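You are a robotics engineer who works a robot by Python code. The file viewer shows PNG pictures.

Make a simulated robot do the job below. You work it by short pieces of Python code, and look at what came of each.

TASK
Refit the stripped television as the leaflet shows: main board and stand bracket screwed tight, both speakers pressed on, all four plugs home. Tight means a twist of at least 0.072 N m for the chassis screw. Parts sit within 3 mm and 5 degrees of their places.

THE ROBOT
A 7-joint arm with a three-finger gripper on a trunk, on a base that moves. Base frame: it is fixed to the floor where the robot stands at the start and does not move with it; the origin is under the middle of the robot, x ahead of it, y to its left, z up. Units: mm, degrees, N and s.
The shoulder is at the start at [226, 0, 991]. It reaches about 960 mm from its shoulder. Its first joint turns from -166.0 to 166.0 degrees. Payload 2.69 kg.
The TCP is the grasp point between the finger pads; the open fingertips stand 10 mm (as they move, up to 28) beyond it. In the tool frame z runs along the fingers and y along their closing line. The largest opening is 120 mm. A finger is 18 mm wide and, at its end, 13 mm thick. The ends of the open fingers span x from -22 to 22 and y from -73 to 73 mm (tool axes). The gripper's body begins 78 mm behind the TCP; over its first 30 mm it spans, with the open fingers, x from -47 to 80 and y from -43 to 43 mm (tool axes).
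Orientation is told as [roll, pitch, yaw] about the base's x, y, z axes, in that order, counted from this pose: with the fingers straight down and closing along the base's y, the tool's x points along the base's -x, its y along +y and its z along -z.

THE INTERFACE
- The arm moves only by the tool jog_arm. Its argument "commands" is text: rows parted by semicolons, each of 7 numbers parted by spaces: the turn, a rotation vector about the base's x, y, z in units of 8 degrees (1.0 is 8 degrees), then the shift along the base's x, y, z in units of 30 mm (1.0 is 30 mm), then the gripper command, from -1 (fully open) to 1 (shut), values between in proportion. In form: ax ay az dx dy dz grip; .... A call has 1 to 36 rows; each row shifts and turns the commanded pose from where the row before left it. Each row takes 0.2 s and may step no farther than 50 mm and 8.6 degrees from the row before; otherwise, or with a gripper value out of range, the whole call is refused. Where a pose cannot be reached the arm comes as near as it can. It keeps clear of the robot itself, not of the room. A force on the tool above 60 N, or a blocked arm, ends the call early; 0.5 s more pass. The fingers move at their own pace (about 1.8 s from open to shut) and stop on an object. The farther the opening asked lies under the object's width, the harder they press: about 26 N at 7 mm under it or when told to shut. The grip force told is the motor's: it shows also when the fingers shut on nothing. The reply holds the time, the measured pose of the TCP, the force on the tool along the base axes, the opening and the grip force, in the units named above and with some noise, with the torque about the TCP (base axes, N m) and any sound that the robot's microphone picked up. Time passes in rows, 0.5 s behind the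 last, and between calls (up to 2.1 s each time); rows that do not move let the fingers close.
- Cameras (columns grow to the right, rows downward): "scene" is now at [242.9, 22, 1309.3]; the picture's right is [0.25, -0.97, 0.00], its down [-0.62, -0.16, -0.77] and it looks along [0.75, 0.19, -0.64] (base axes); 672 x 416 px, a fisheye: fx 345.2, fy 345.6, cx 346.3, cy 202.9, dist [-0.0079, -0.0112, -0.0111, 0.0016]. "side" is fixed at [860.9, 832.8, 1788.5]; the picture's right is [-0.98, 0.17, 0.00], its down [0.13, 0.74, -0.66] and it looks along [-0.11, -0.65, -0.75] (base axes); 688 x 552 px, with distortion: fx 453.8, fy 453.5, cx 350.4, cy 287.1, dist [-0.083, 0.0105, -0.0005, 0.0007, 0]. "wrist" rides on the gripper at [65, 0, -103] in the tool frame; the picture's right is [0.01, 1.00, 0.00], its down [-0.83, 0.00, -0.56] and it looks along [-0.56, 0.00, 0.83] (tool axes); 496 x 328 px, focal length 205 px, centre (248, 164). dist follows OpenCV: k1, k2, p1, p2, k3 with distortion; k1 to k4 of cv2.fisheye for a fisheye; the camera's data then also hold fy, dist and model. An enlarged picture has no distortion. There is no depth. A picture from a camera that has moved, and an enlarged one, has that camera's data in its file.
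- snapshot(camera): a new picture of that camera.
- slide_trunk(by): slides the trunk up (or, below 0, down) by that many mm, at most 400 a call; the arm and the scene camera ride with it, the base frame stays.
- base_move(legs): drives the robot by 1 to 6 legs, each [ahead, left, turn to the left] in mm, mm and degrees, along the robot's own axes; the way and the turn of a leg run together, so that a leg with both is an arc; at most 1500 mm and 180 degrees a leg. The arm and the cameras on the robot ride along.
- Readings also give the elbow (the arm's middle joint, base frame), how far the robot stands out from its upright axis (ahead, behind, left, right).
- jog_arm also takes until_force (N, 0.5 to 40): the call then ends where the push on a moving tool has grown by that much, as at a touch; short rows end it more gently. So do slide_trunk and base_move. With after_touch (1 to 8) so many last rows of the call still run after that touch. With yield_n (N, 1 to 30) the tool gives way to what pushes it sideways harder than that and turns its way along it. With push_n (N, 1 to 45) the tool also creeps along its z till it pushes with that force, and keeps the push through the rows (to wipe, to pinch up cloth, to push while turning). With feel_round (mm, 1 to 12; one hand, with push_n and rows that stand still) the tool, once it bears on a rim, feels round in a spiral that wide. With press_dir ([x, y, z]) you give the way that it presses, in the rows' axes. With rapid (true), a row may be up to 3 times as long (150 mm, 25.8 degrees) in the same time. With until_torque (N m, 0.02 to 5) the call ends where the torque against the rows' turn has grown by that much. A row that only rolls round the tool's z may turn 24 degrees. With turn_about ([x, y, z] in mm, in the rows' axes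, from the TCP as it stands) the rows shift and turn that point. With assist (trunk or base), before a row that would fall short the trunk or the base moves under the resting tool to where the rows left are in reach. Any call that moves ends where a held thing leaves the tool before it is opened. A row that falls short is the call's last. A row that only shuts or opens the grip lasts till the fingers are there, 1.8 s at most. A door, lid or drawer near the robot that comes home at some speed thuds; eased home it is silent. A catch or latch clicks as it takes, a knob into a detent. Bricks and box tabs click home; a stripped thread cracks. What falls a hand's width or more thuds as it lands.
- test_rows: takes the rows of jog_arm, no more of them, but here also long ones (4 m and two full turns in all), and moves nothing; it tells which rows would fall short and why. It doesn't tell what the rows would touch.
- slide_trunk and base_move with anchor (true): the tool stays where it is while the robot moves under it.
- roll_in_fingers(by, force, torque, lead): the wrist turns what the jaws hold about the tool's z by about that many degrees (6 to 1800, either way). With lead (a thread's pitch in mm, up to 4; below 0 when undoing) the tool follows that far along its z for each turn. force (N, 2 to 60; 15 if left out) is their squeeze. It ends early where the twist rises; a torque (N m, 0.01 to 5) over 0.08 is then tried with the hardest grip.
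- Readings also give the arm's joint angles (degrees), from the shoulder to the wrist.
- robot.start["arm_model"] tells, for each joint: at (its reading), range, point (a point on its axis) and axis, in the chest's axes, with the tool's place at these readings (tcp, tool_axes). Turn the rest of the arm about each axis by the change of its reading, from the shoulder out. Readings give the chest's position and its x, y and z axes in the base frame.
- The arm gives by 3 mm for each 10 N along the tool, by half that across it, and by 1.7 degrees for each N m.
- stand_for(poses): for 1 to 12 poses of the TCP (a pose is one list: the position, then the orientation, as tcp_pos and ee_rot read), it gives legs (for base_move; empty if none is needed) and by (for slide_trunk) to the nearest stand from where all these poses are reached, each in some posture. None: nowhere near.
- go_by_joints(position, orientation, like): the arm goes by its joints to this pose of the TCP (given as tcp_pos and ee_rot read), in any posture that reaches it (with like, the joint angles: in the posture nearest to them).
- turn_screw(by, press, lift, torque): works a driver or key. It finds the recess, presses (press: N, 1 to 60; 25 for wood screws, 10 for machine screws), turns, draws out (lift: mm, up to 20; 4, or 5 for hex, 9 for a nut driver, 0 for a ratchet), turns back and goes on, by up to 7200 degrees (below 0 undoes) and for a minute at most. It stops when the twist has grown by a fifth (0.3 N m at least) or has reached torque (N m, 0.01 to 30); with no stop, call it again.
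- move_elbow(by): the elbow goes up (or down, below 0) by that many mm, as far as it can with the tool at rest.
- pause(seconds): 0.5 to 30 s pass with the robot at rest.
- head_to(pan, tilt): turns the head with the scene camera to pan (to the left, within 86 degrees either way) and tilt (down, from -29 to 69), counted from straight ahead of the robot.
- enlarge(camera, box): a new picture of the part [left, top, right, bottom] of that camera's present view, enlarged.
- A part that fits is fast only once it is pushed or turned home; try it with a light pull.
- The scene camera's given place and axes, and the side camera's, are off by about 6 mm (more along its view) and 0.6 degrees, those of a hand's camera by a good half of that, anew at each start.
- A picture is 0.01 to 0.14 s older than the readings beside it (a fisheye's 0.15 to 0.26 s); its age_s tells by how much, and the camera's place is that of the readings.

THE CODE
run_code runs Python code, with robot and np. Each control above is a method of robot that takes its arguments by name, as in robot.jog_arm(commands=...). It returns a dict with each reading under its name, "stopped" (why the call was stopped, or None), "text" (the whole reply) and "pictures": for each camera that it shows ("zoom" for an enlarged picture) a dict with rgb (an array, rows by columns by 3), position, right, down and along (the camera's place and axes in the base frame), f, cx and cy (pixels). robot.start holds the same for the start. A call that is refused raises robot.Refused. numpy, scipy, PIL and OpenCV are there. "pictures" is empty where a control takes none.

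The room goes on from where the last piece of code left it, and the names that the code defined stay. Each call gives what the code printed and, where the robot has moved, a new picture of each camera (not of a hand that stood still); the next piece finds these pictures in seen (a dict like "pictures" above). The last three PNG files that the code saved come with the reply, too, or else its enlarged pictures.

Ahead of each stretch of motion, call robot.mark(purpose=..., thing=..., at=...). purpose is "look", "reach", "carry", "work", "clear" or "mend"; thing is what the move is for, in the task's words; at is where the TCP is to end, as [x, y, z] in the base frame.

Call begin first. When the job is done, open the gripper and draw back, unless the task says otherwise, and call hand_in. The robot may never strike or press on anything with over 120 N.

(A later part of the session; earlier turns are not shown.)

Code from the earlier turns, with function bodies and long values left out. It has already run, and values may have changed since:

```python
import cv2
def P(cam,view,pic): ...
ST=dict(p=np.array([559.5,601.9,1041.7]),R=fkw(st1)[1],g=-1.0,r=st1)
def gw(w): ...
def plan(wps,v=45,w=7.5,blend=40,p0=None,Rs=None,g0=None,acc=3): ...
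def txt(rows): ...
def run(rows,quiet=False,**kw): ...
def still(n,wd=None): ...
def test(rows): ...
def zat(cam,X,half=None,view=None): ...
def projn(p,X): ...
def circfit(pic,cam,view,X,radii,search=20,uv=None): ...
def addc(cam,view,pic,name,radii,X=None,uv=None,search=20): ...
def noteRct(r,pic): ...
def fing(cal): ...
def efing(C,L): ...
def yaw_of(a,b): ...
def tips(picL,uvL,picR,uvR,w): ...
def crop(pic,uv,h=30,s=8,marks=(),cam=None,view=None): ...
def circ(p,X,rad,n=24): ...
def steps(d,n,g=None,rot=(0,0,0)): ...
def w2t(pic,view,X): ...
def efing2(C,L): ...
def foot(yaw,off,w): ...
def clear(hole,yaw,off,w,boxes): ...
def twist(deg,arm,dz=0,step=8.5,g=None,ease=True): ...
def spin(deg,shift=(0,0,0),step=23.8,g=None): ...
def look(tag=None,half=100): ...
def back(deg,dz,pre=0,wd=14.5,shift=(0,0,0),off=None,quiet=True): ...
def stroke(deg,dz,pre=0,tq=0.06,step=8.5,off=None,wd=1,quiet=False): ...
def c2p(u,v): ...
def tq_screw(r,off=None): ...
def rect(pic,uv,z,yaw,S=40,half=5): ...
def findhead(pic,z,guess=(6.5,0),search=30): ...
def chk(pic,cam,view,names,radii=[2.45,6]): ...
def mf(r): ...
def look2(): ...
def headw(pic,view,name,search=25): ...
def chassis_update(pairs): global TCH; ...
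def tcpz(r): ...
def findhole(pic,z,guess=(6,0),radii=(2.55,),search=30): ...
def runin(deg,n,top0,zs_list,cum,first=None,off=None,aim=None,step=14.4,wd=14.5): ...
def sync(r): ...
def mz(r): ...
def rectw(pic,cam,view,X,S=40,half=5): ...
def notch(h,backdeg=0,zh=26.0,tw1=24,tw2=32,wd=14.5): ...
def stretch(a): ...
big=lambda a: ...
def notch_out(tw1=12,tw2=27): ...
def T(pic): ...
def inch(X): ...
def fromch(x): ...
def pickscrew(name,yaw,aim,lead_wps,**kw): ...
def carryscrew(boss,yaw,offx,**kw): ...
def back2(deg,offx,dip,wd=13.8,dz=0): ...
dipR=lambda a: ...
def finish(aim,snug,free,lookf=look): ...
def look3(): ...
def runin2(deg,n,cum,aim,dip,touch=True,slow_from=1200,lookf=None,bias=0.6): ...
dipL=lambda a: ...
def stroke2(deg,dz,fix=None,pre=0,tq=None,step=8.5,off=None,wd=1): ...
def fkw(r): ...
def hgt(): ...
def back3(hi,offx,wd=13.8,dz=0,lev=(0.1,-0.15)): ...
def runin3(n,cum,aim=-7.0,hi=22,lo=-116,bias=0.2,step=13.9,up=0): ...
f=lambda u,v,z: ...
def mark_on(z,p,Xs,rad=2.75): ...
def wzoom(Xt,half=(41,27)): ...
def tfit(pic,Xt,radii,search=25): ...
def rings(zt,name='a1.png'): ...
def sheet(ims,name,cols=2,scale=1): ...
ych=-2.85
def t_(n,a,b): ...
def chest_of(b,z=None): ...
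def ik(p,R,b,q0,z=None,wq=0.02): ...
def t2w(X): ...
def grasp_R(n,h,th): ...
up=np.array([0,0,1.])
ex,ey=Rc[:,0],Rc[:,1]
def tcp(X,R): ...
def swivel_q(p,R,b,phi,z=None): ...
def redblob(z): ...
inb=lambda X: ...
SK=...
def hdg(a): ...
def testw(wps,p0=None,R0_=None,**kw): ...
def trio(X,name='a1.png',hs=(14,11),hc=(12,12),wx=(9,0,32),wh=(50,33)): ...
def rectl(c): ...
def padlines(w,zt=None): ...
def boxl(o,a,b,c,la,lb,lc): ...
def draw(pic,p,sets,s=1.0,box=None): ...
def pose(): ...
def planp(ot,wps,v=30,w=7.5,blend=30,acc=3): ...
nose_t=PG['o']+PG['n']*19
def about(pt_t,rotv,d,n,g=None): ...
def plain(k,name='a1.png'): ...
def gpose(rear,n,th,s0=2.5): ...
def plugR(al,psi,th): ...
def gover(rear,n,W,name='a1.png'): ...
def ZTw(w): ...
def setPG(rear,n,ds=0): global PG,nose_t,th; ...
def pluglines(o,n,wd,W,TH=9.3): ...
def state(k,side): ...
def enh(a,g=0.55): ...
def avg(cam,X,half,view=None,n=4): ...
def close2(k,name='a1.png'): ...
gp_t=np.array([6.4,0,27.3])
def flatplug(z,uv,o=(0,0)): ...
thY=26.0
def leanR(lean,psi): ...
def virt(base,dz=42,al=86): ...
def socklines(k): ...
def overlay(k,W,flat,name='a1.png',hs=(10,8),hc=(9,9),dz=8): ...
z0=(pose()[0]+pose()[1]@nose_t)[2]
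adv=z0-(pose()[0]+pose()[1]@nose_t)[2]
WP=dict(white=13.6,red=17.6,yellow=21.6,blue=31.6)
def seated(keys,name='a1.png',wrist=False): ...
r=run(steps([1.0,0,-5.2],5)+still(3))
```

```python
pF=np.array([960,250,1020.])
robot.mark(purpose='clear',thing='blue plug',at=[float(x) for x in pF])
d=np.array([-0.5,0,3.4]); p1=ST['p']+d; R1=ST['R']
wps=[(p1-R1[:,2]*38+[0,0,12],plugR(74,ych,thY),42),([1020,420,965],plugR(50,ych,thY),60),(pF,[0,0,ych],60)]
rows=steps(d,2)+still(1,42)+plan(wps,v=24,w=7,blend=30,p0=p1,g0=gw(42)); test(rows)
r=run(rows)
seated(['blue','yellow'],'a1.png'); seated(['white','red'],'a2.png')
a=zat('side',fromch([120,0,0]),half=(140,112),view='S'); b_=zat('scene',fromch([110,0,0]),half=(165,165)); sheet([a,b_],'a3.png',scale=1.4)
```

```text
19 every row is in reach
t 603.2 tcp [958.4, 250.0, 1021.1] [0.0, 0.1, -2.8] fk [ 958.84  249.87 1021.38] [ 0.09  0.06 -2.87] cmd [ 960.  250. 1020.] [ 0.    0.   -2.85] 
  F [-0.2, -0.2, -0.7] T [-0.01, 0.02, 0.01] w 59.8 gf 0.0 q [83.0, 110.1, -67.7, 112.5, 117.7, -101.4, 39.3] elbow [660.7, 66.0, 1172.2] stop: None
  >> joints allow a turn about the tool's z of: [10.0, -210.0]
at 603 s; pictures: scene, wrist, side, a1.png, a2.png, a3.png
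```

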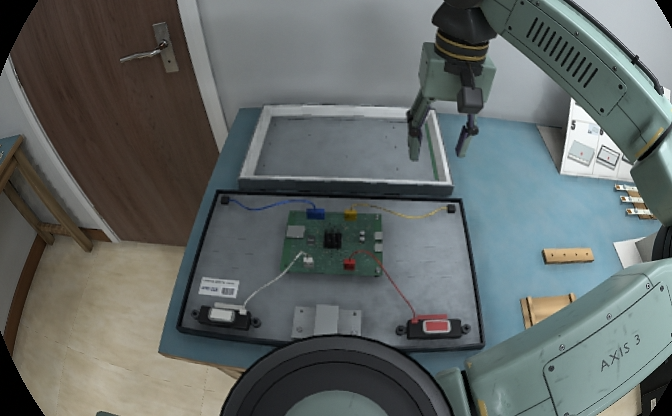

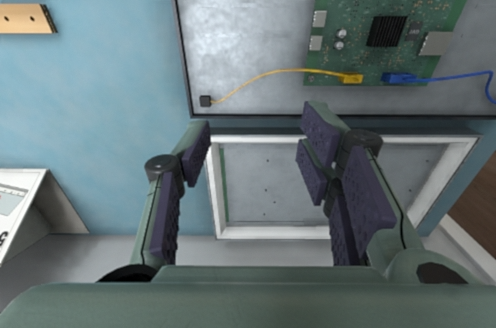

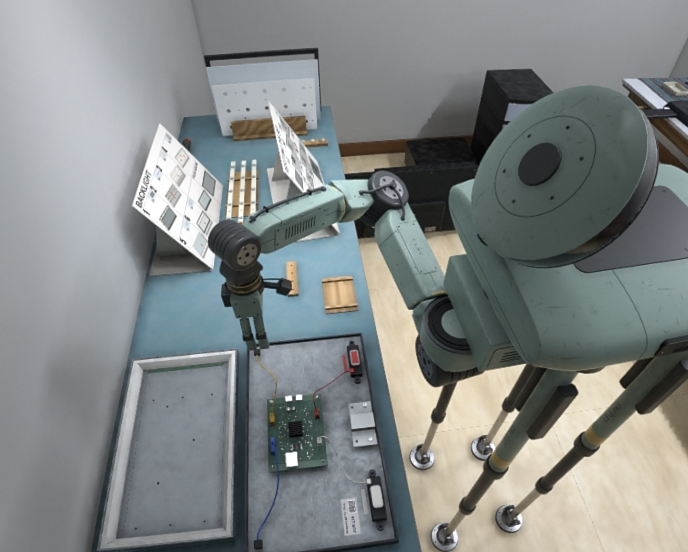

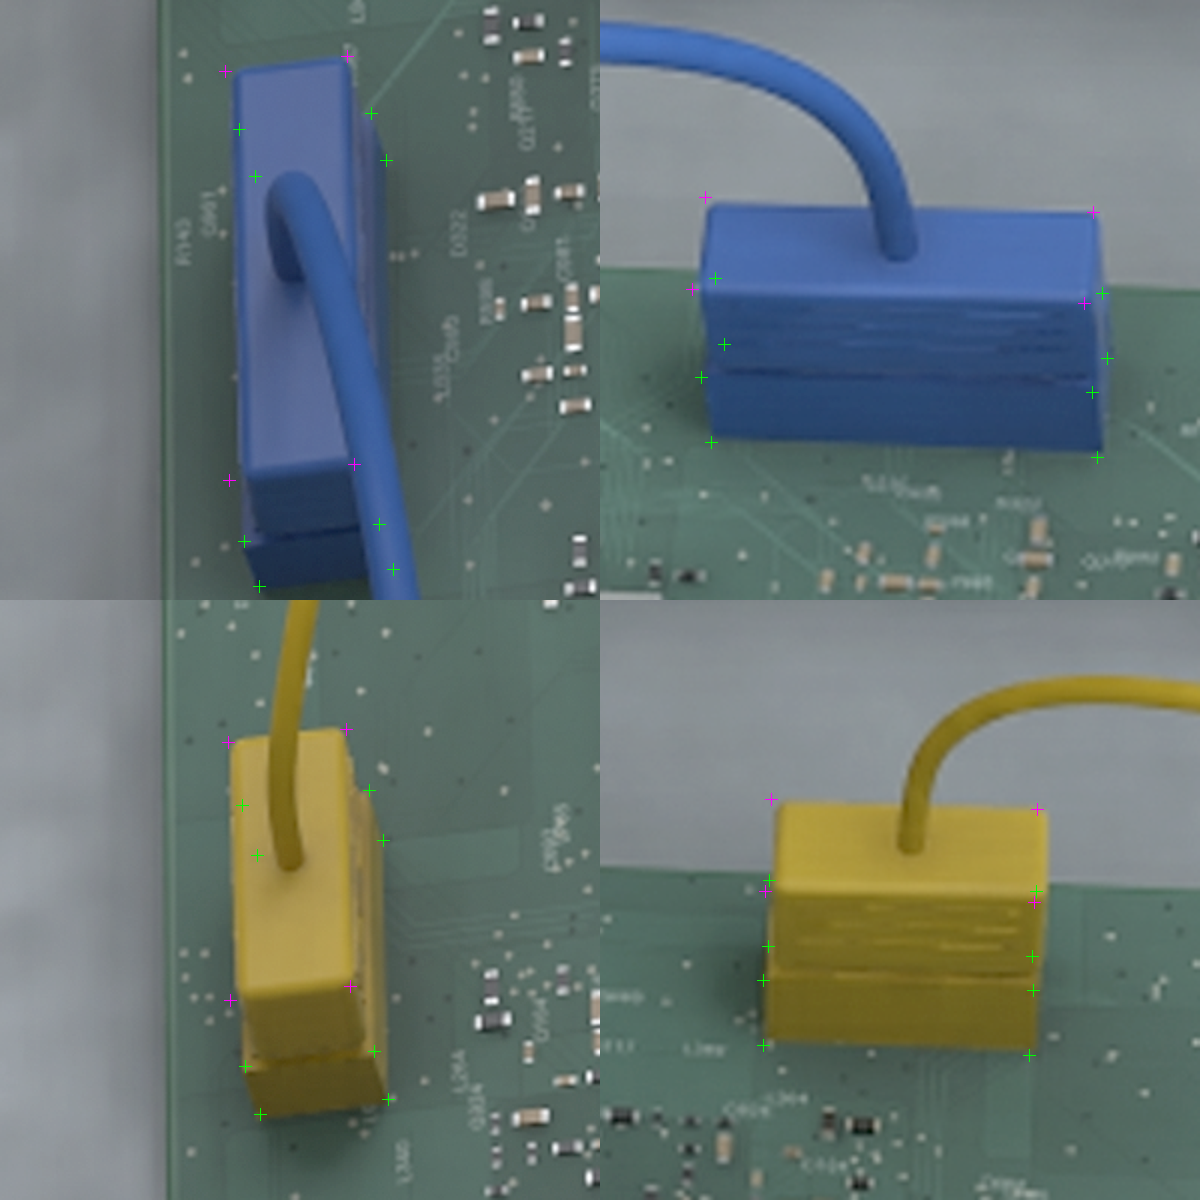

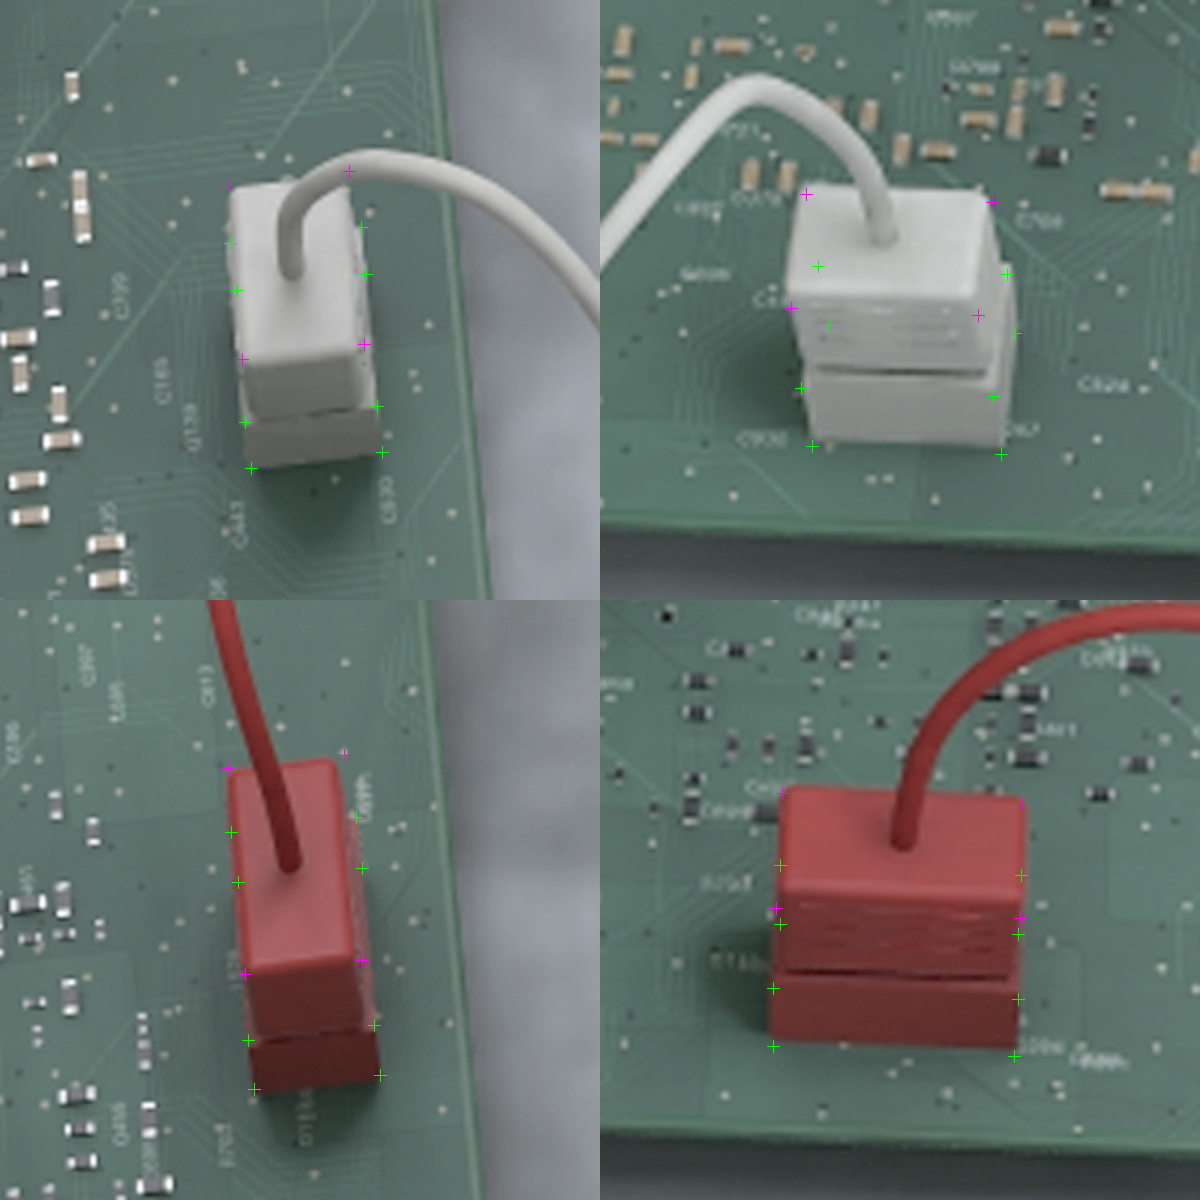

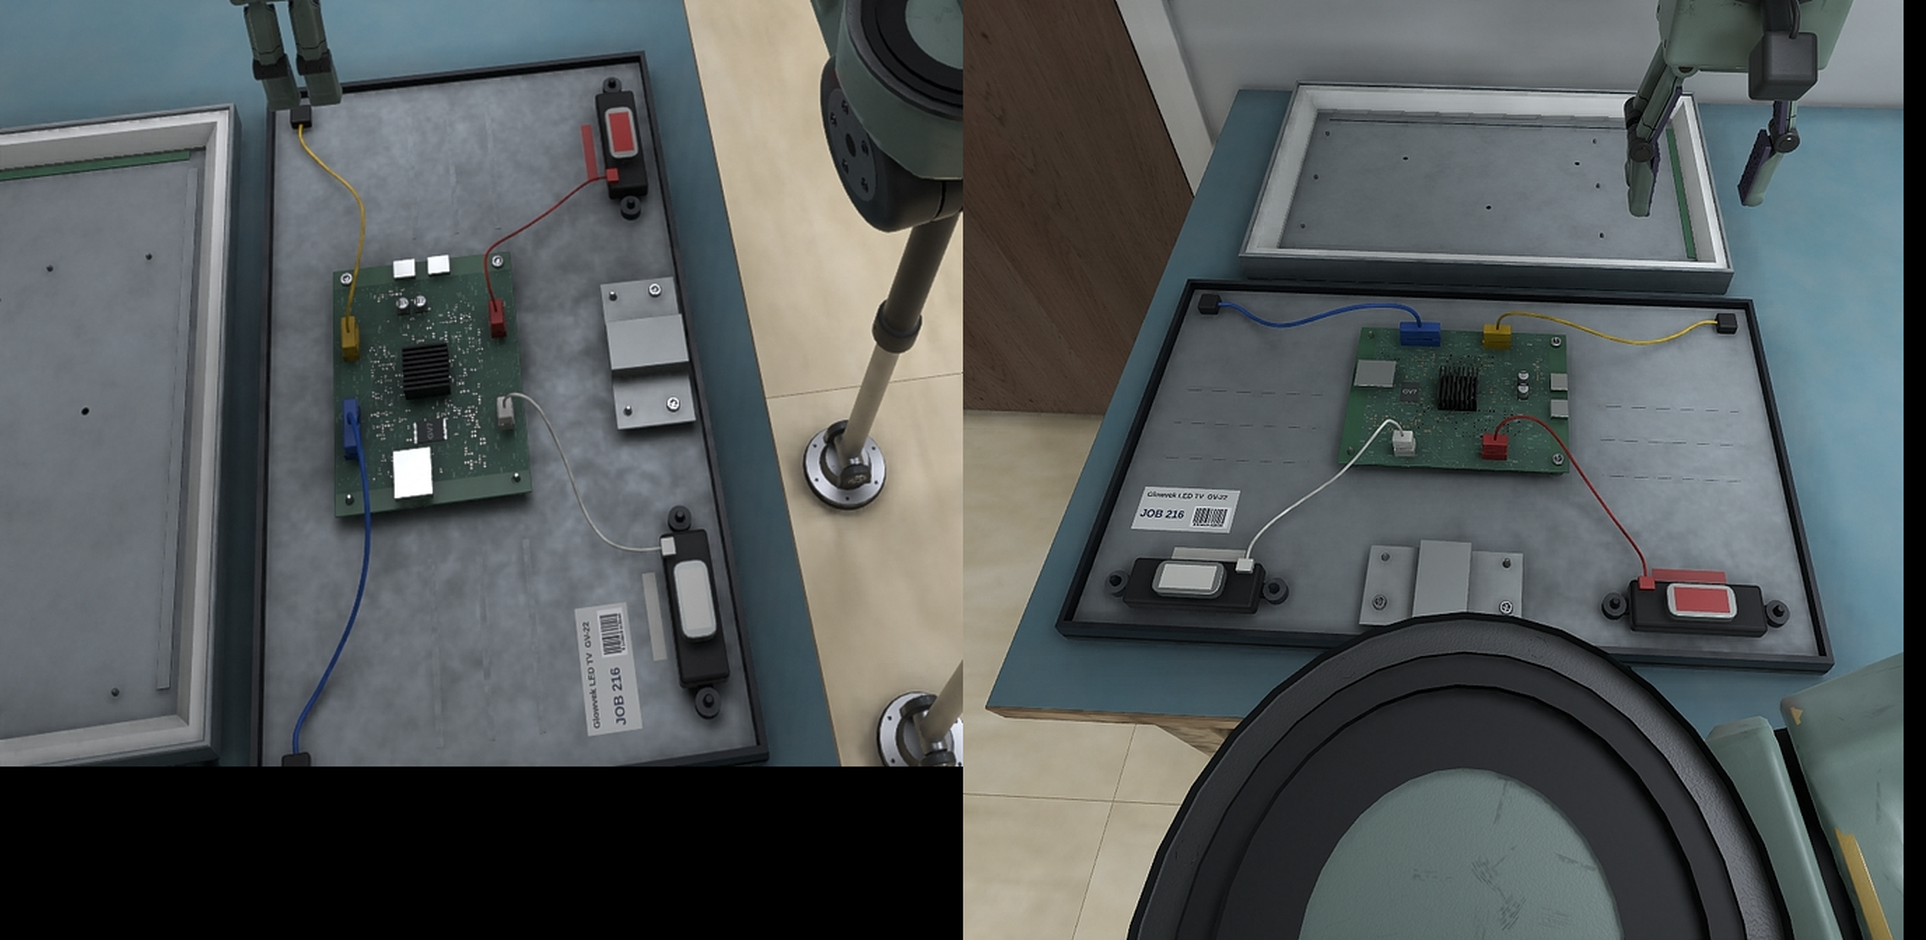

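```python
from PIL import Image
for cam in ["scene","side","wrist"]:
    r = robot.snapshot(camera=cam)
    p = r["pictures"][cam]
    im = Image.fromarray(p["rgb"])
    im = im.resize((im.width*2, im.height*2), Image.LANCZOS)
    im.save(f"final_{cam}.png")
print(r["text"])
```

```text
taken
at 603 s; pictures: final_scene.png, final_side.png, final_wrist.png
```

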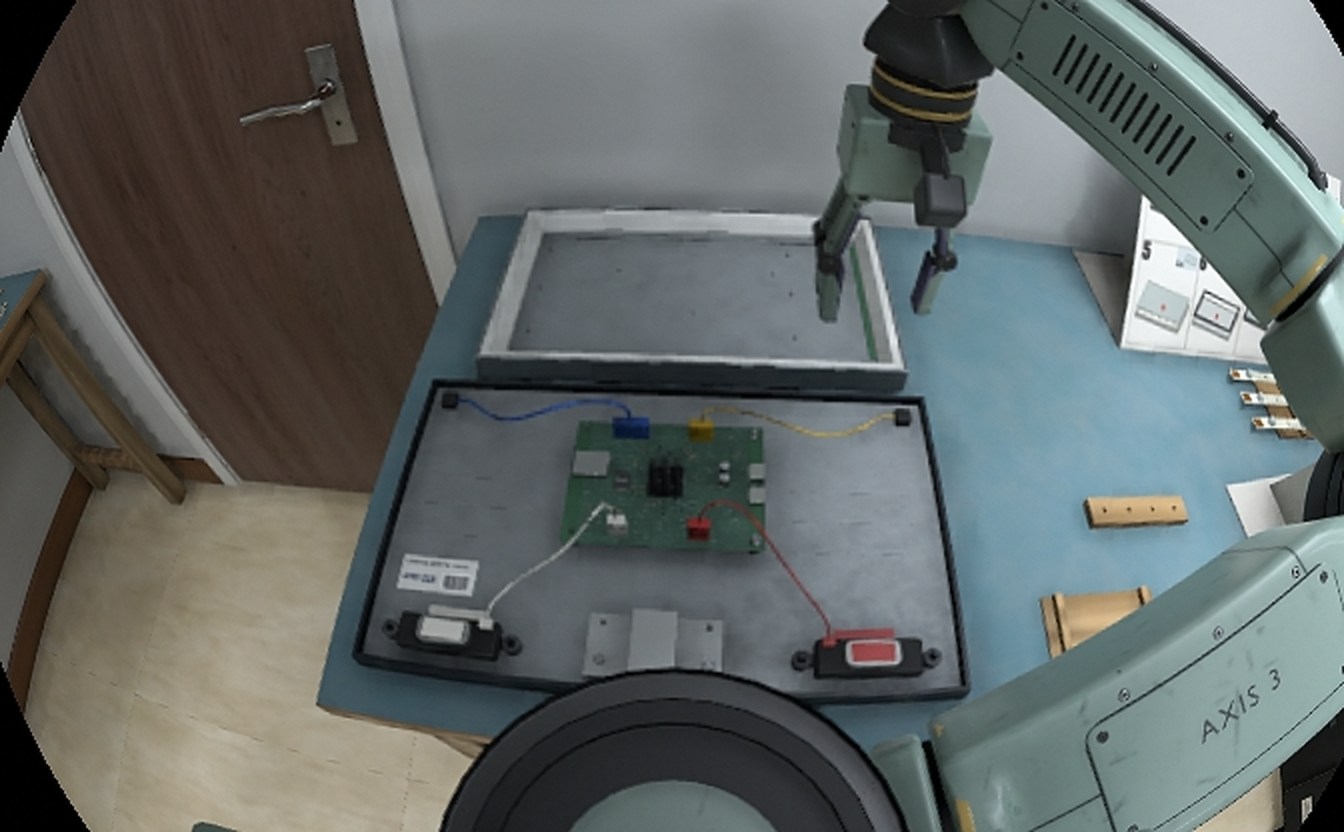

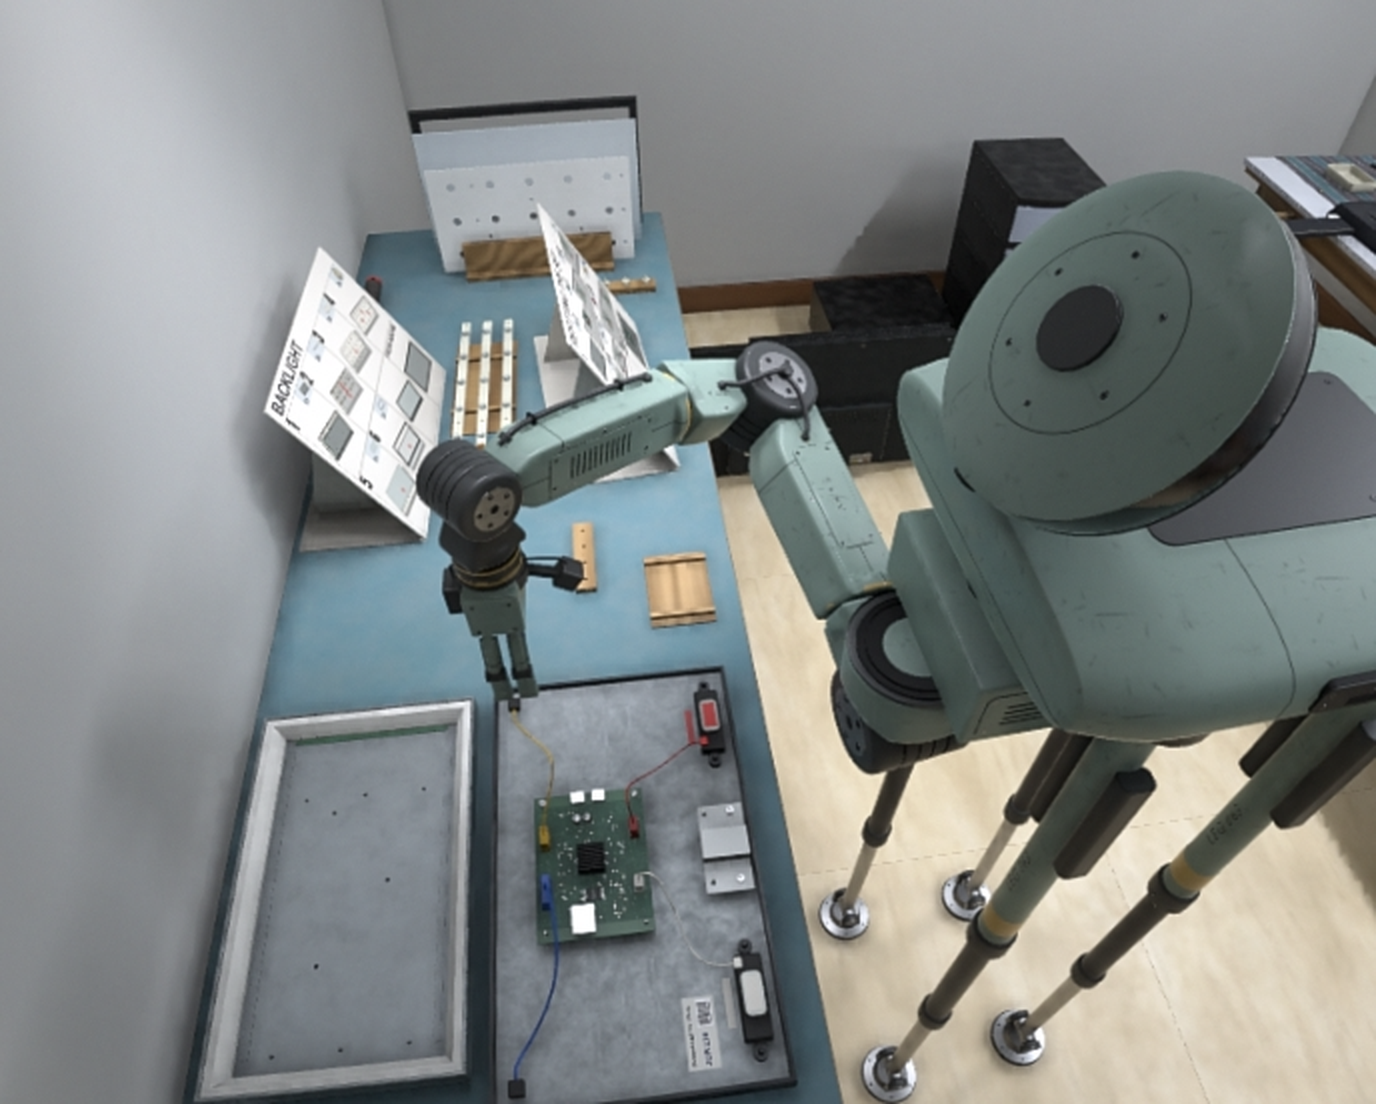

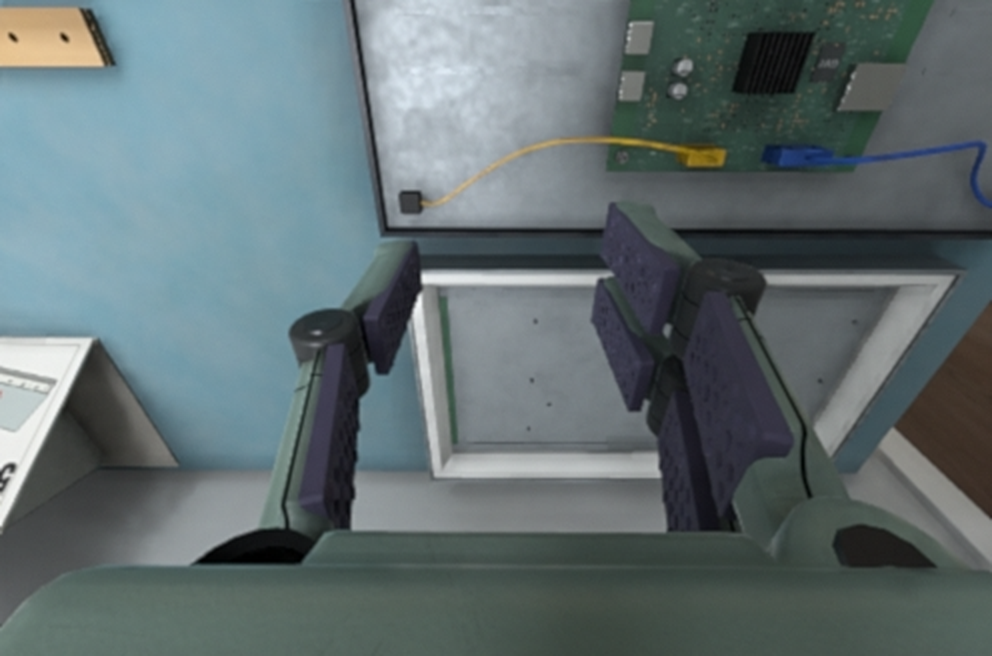

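Request:
hand_in()

```text
Handed in.
```

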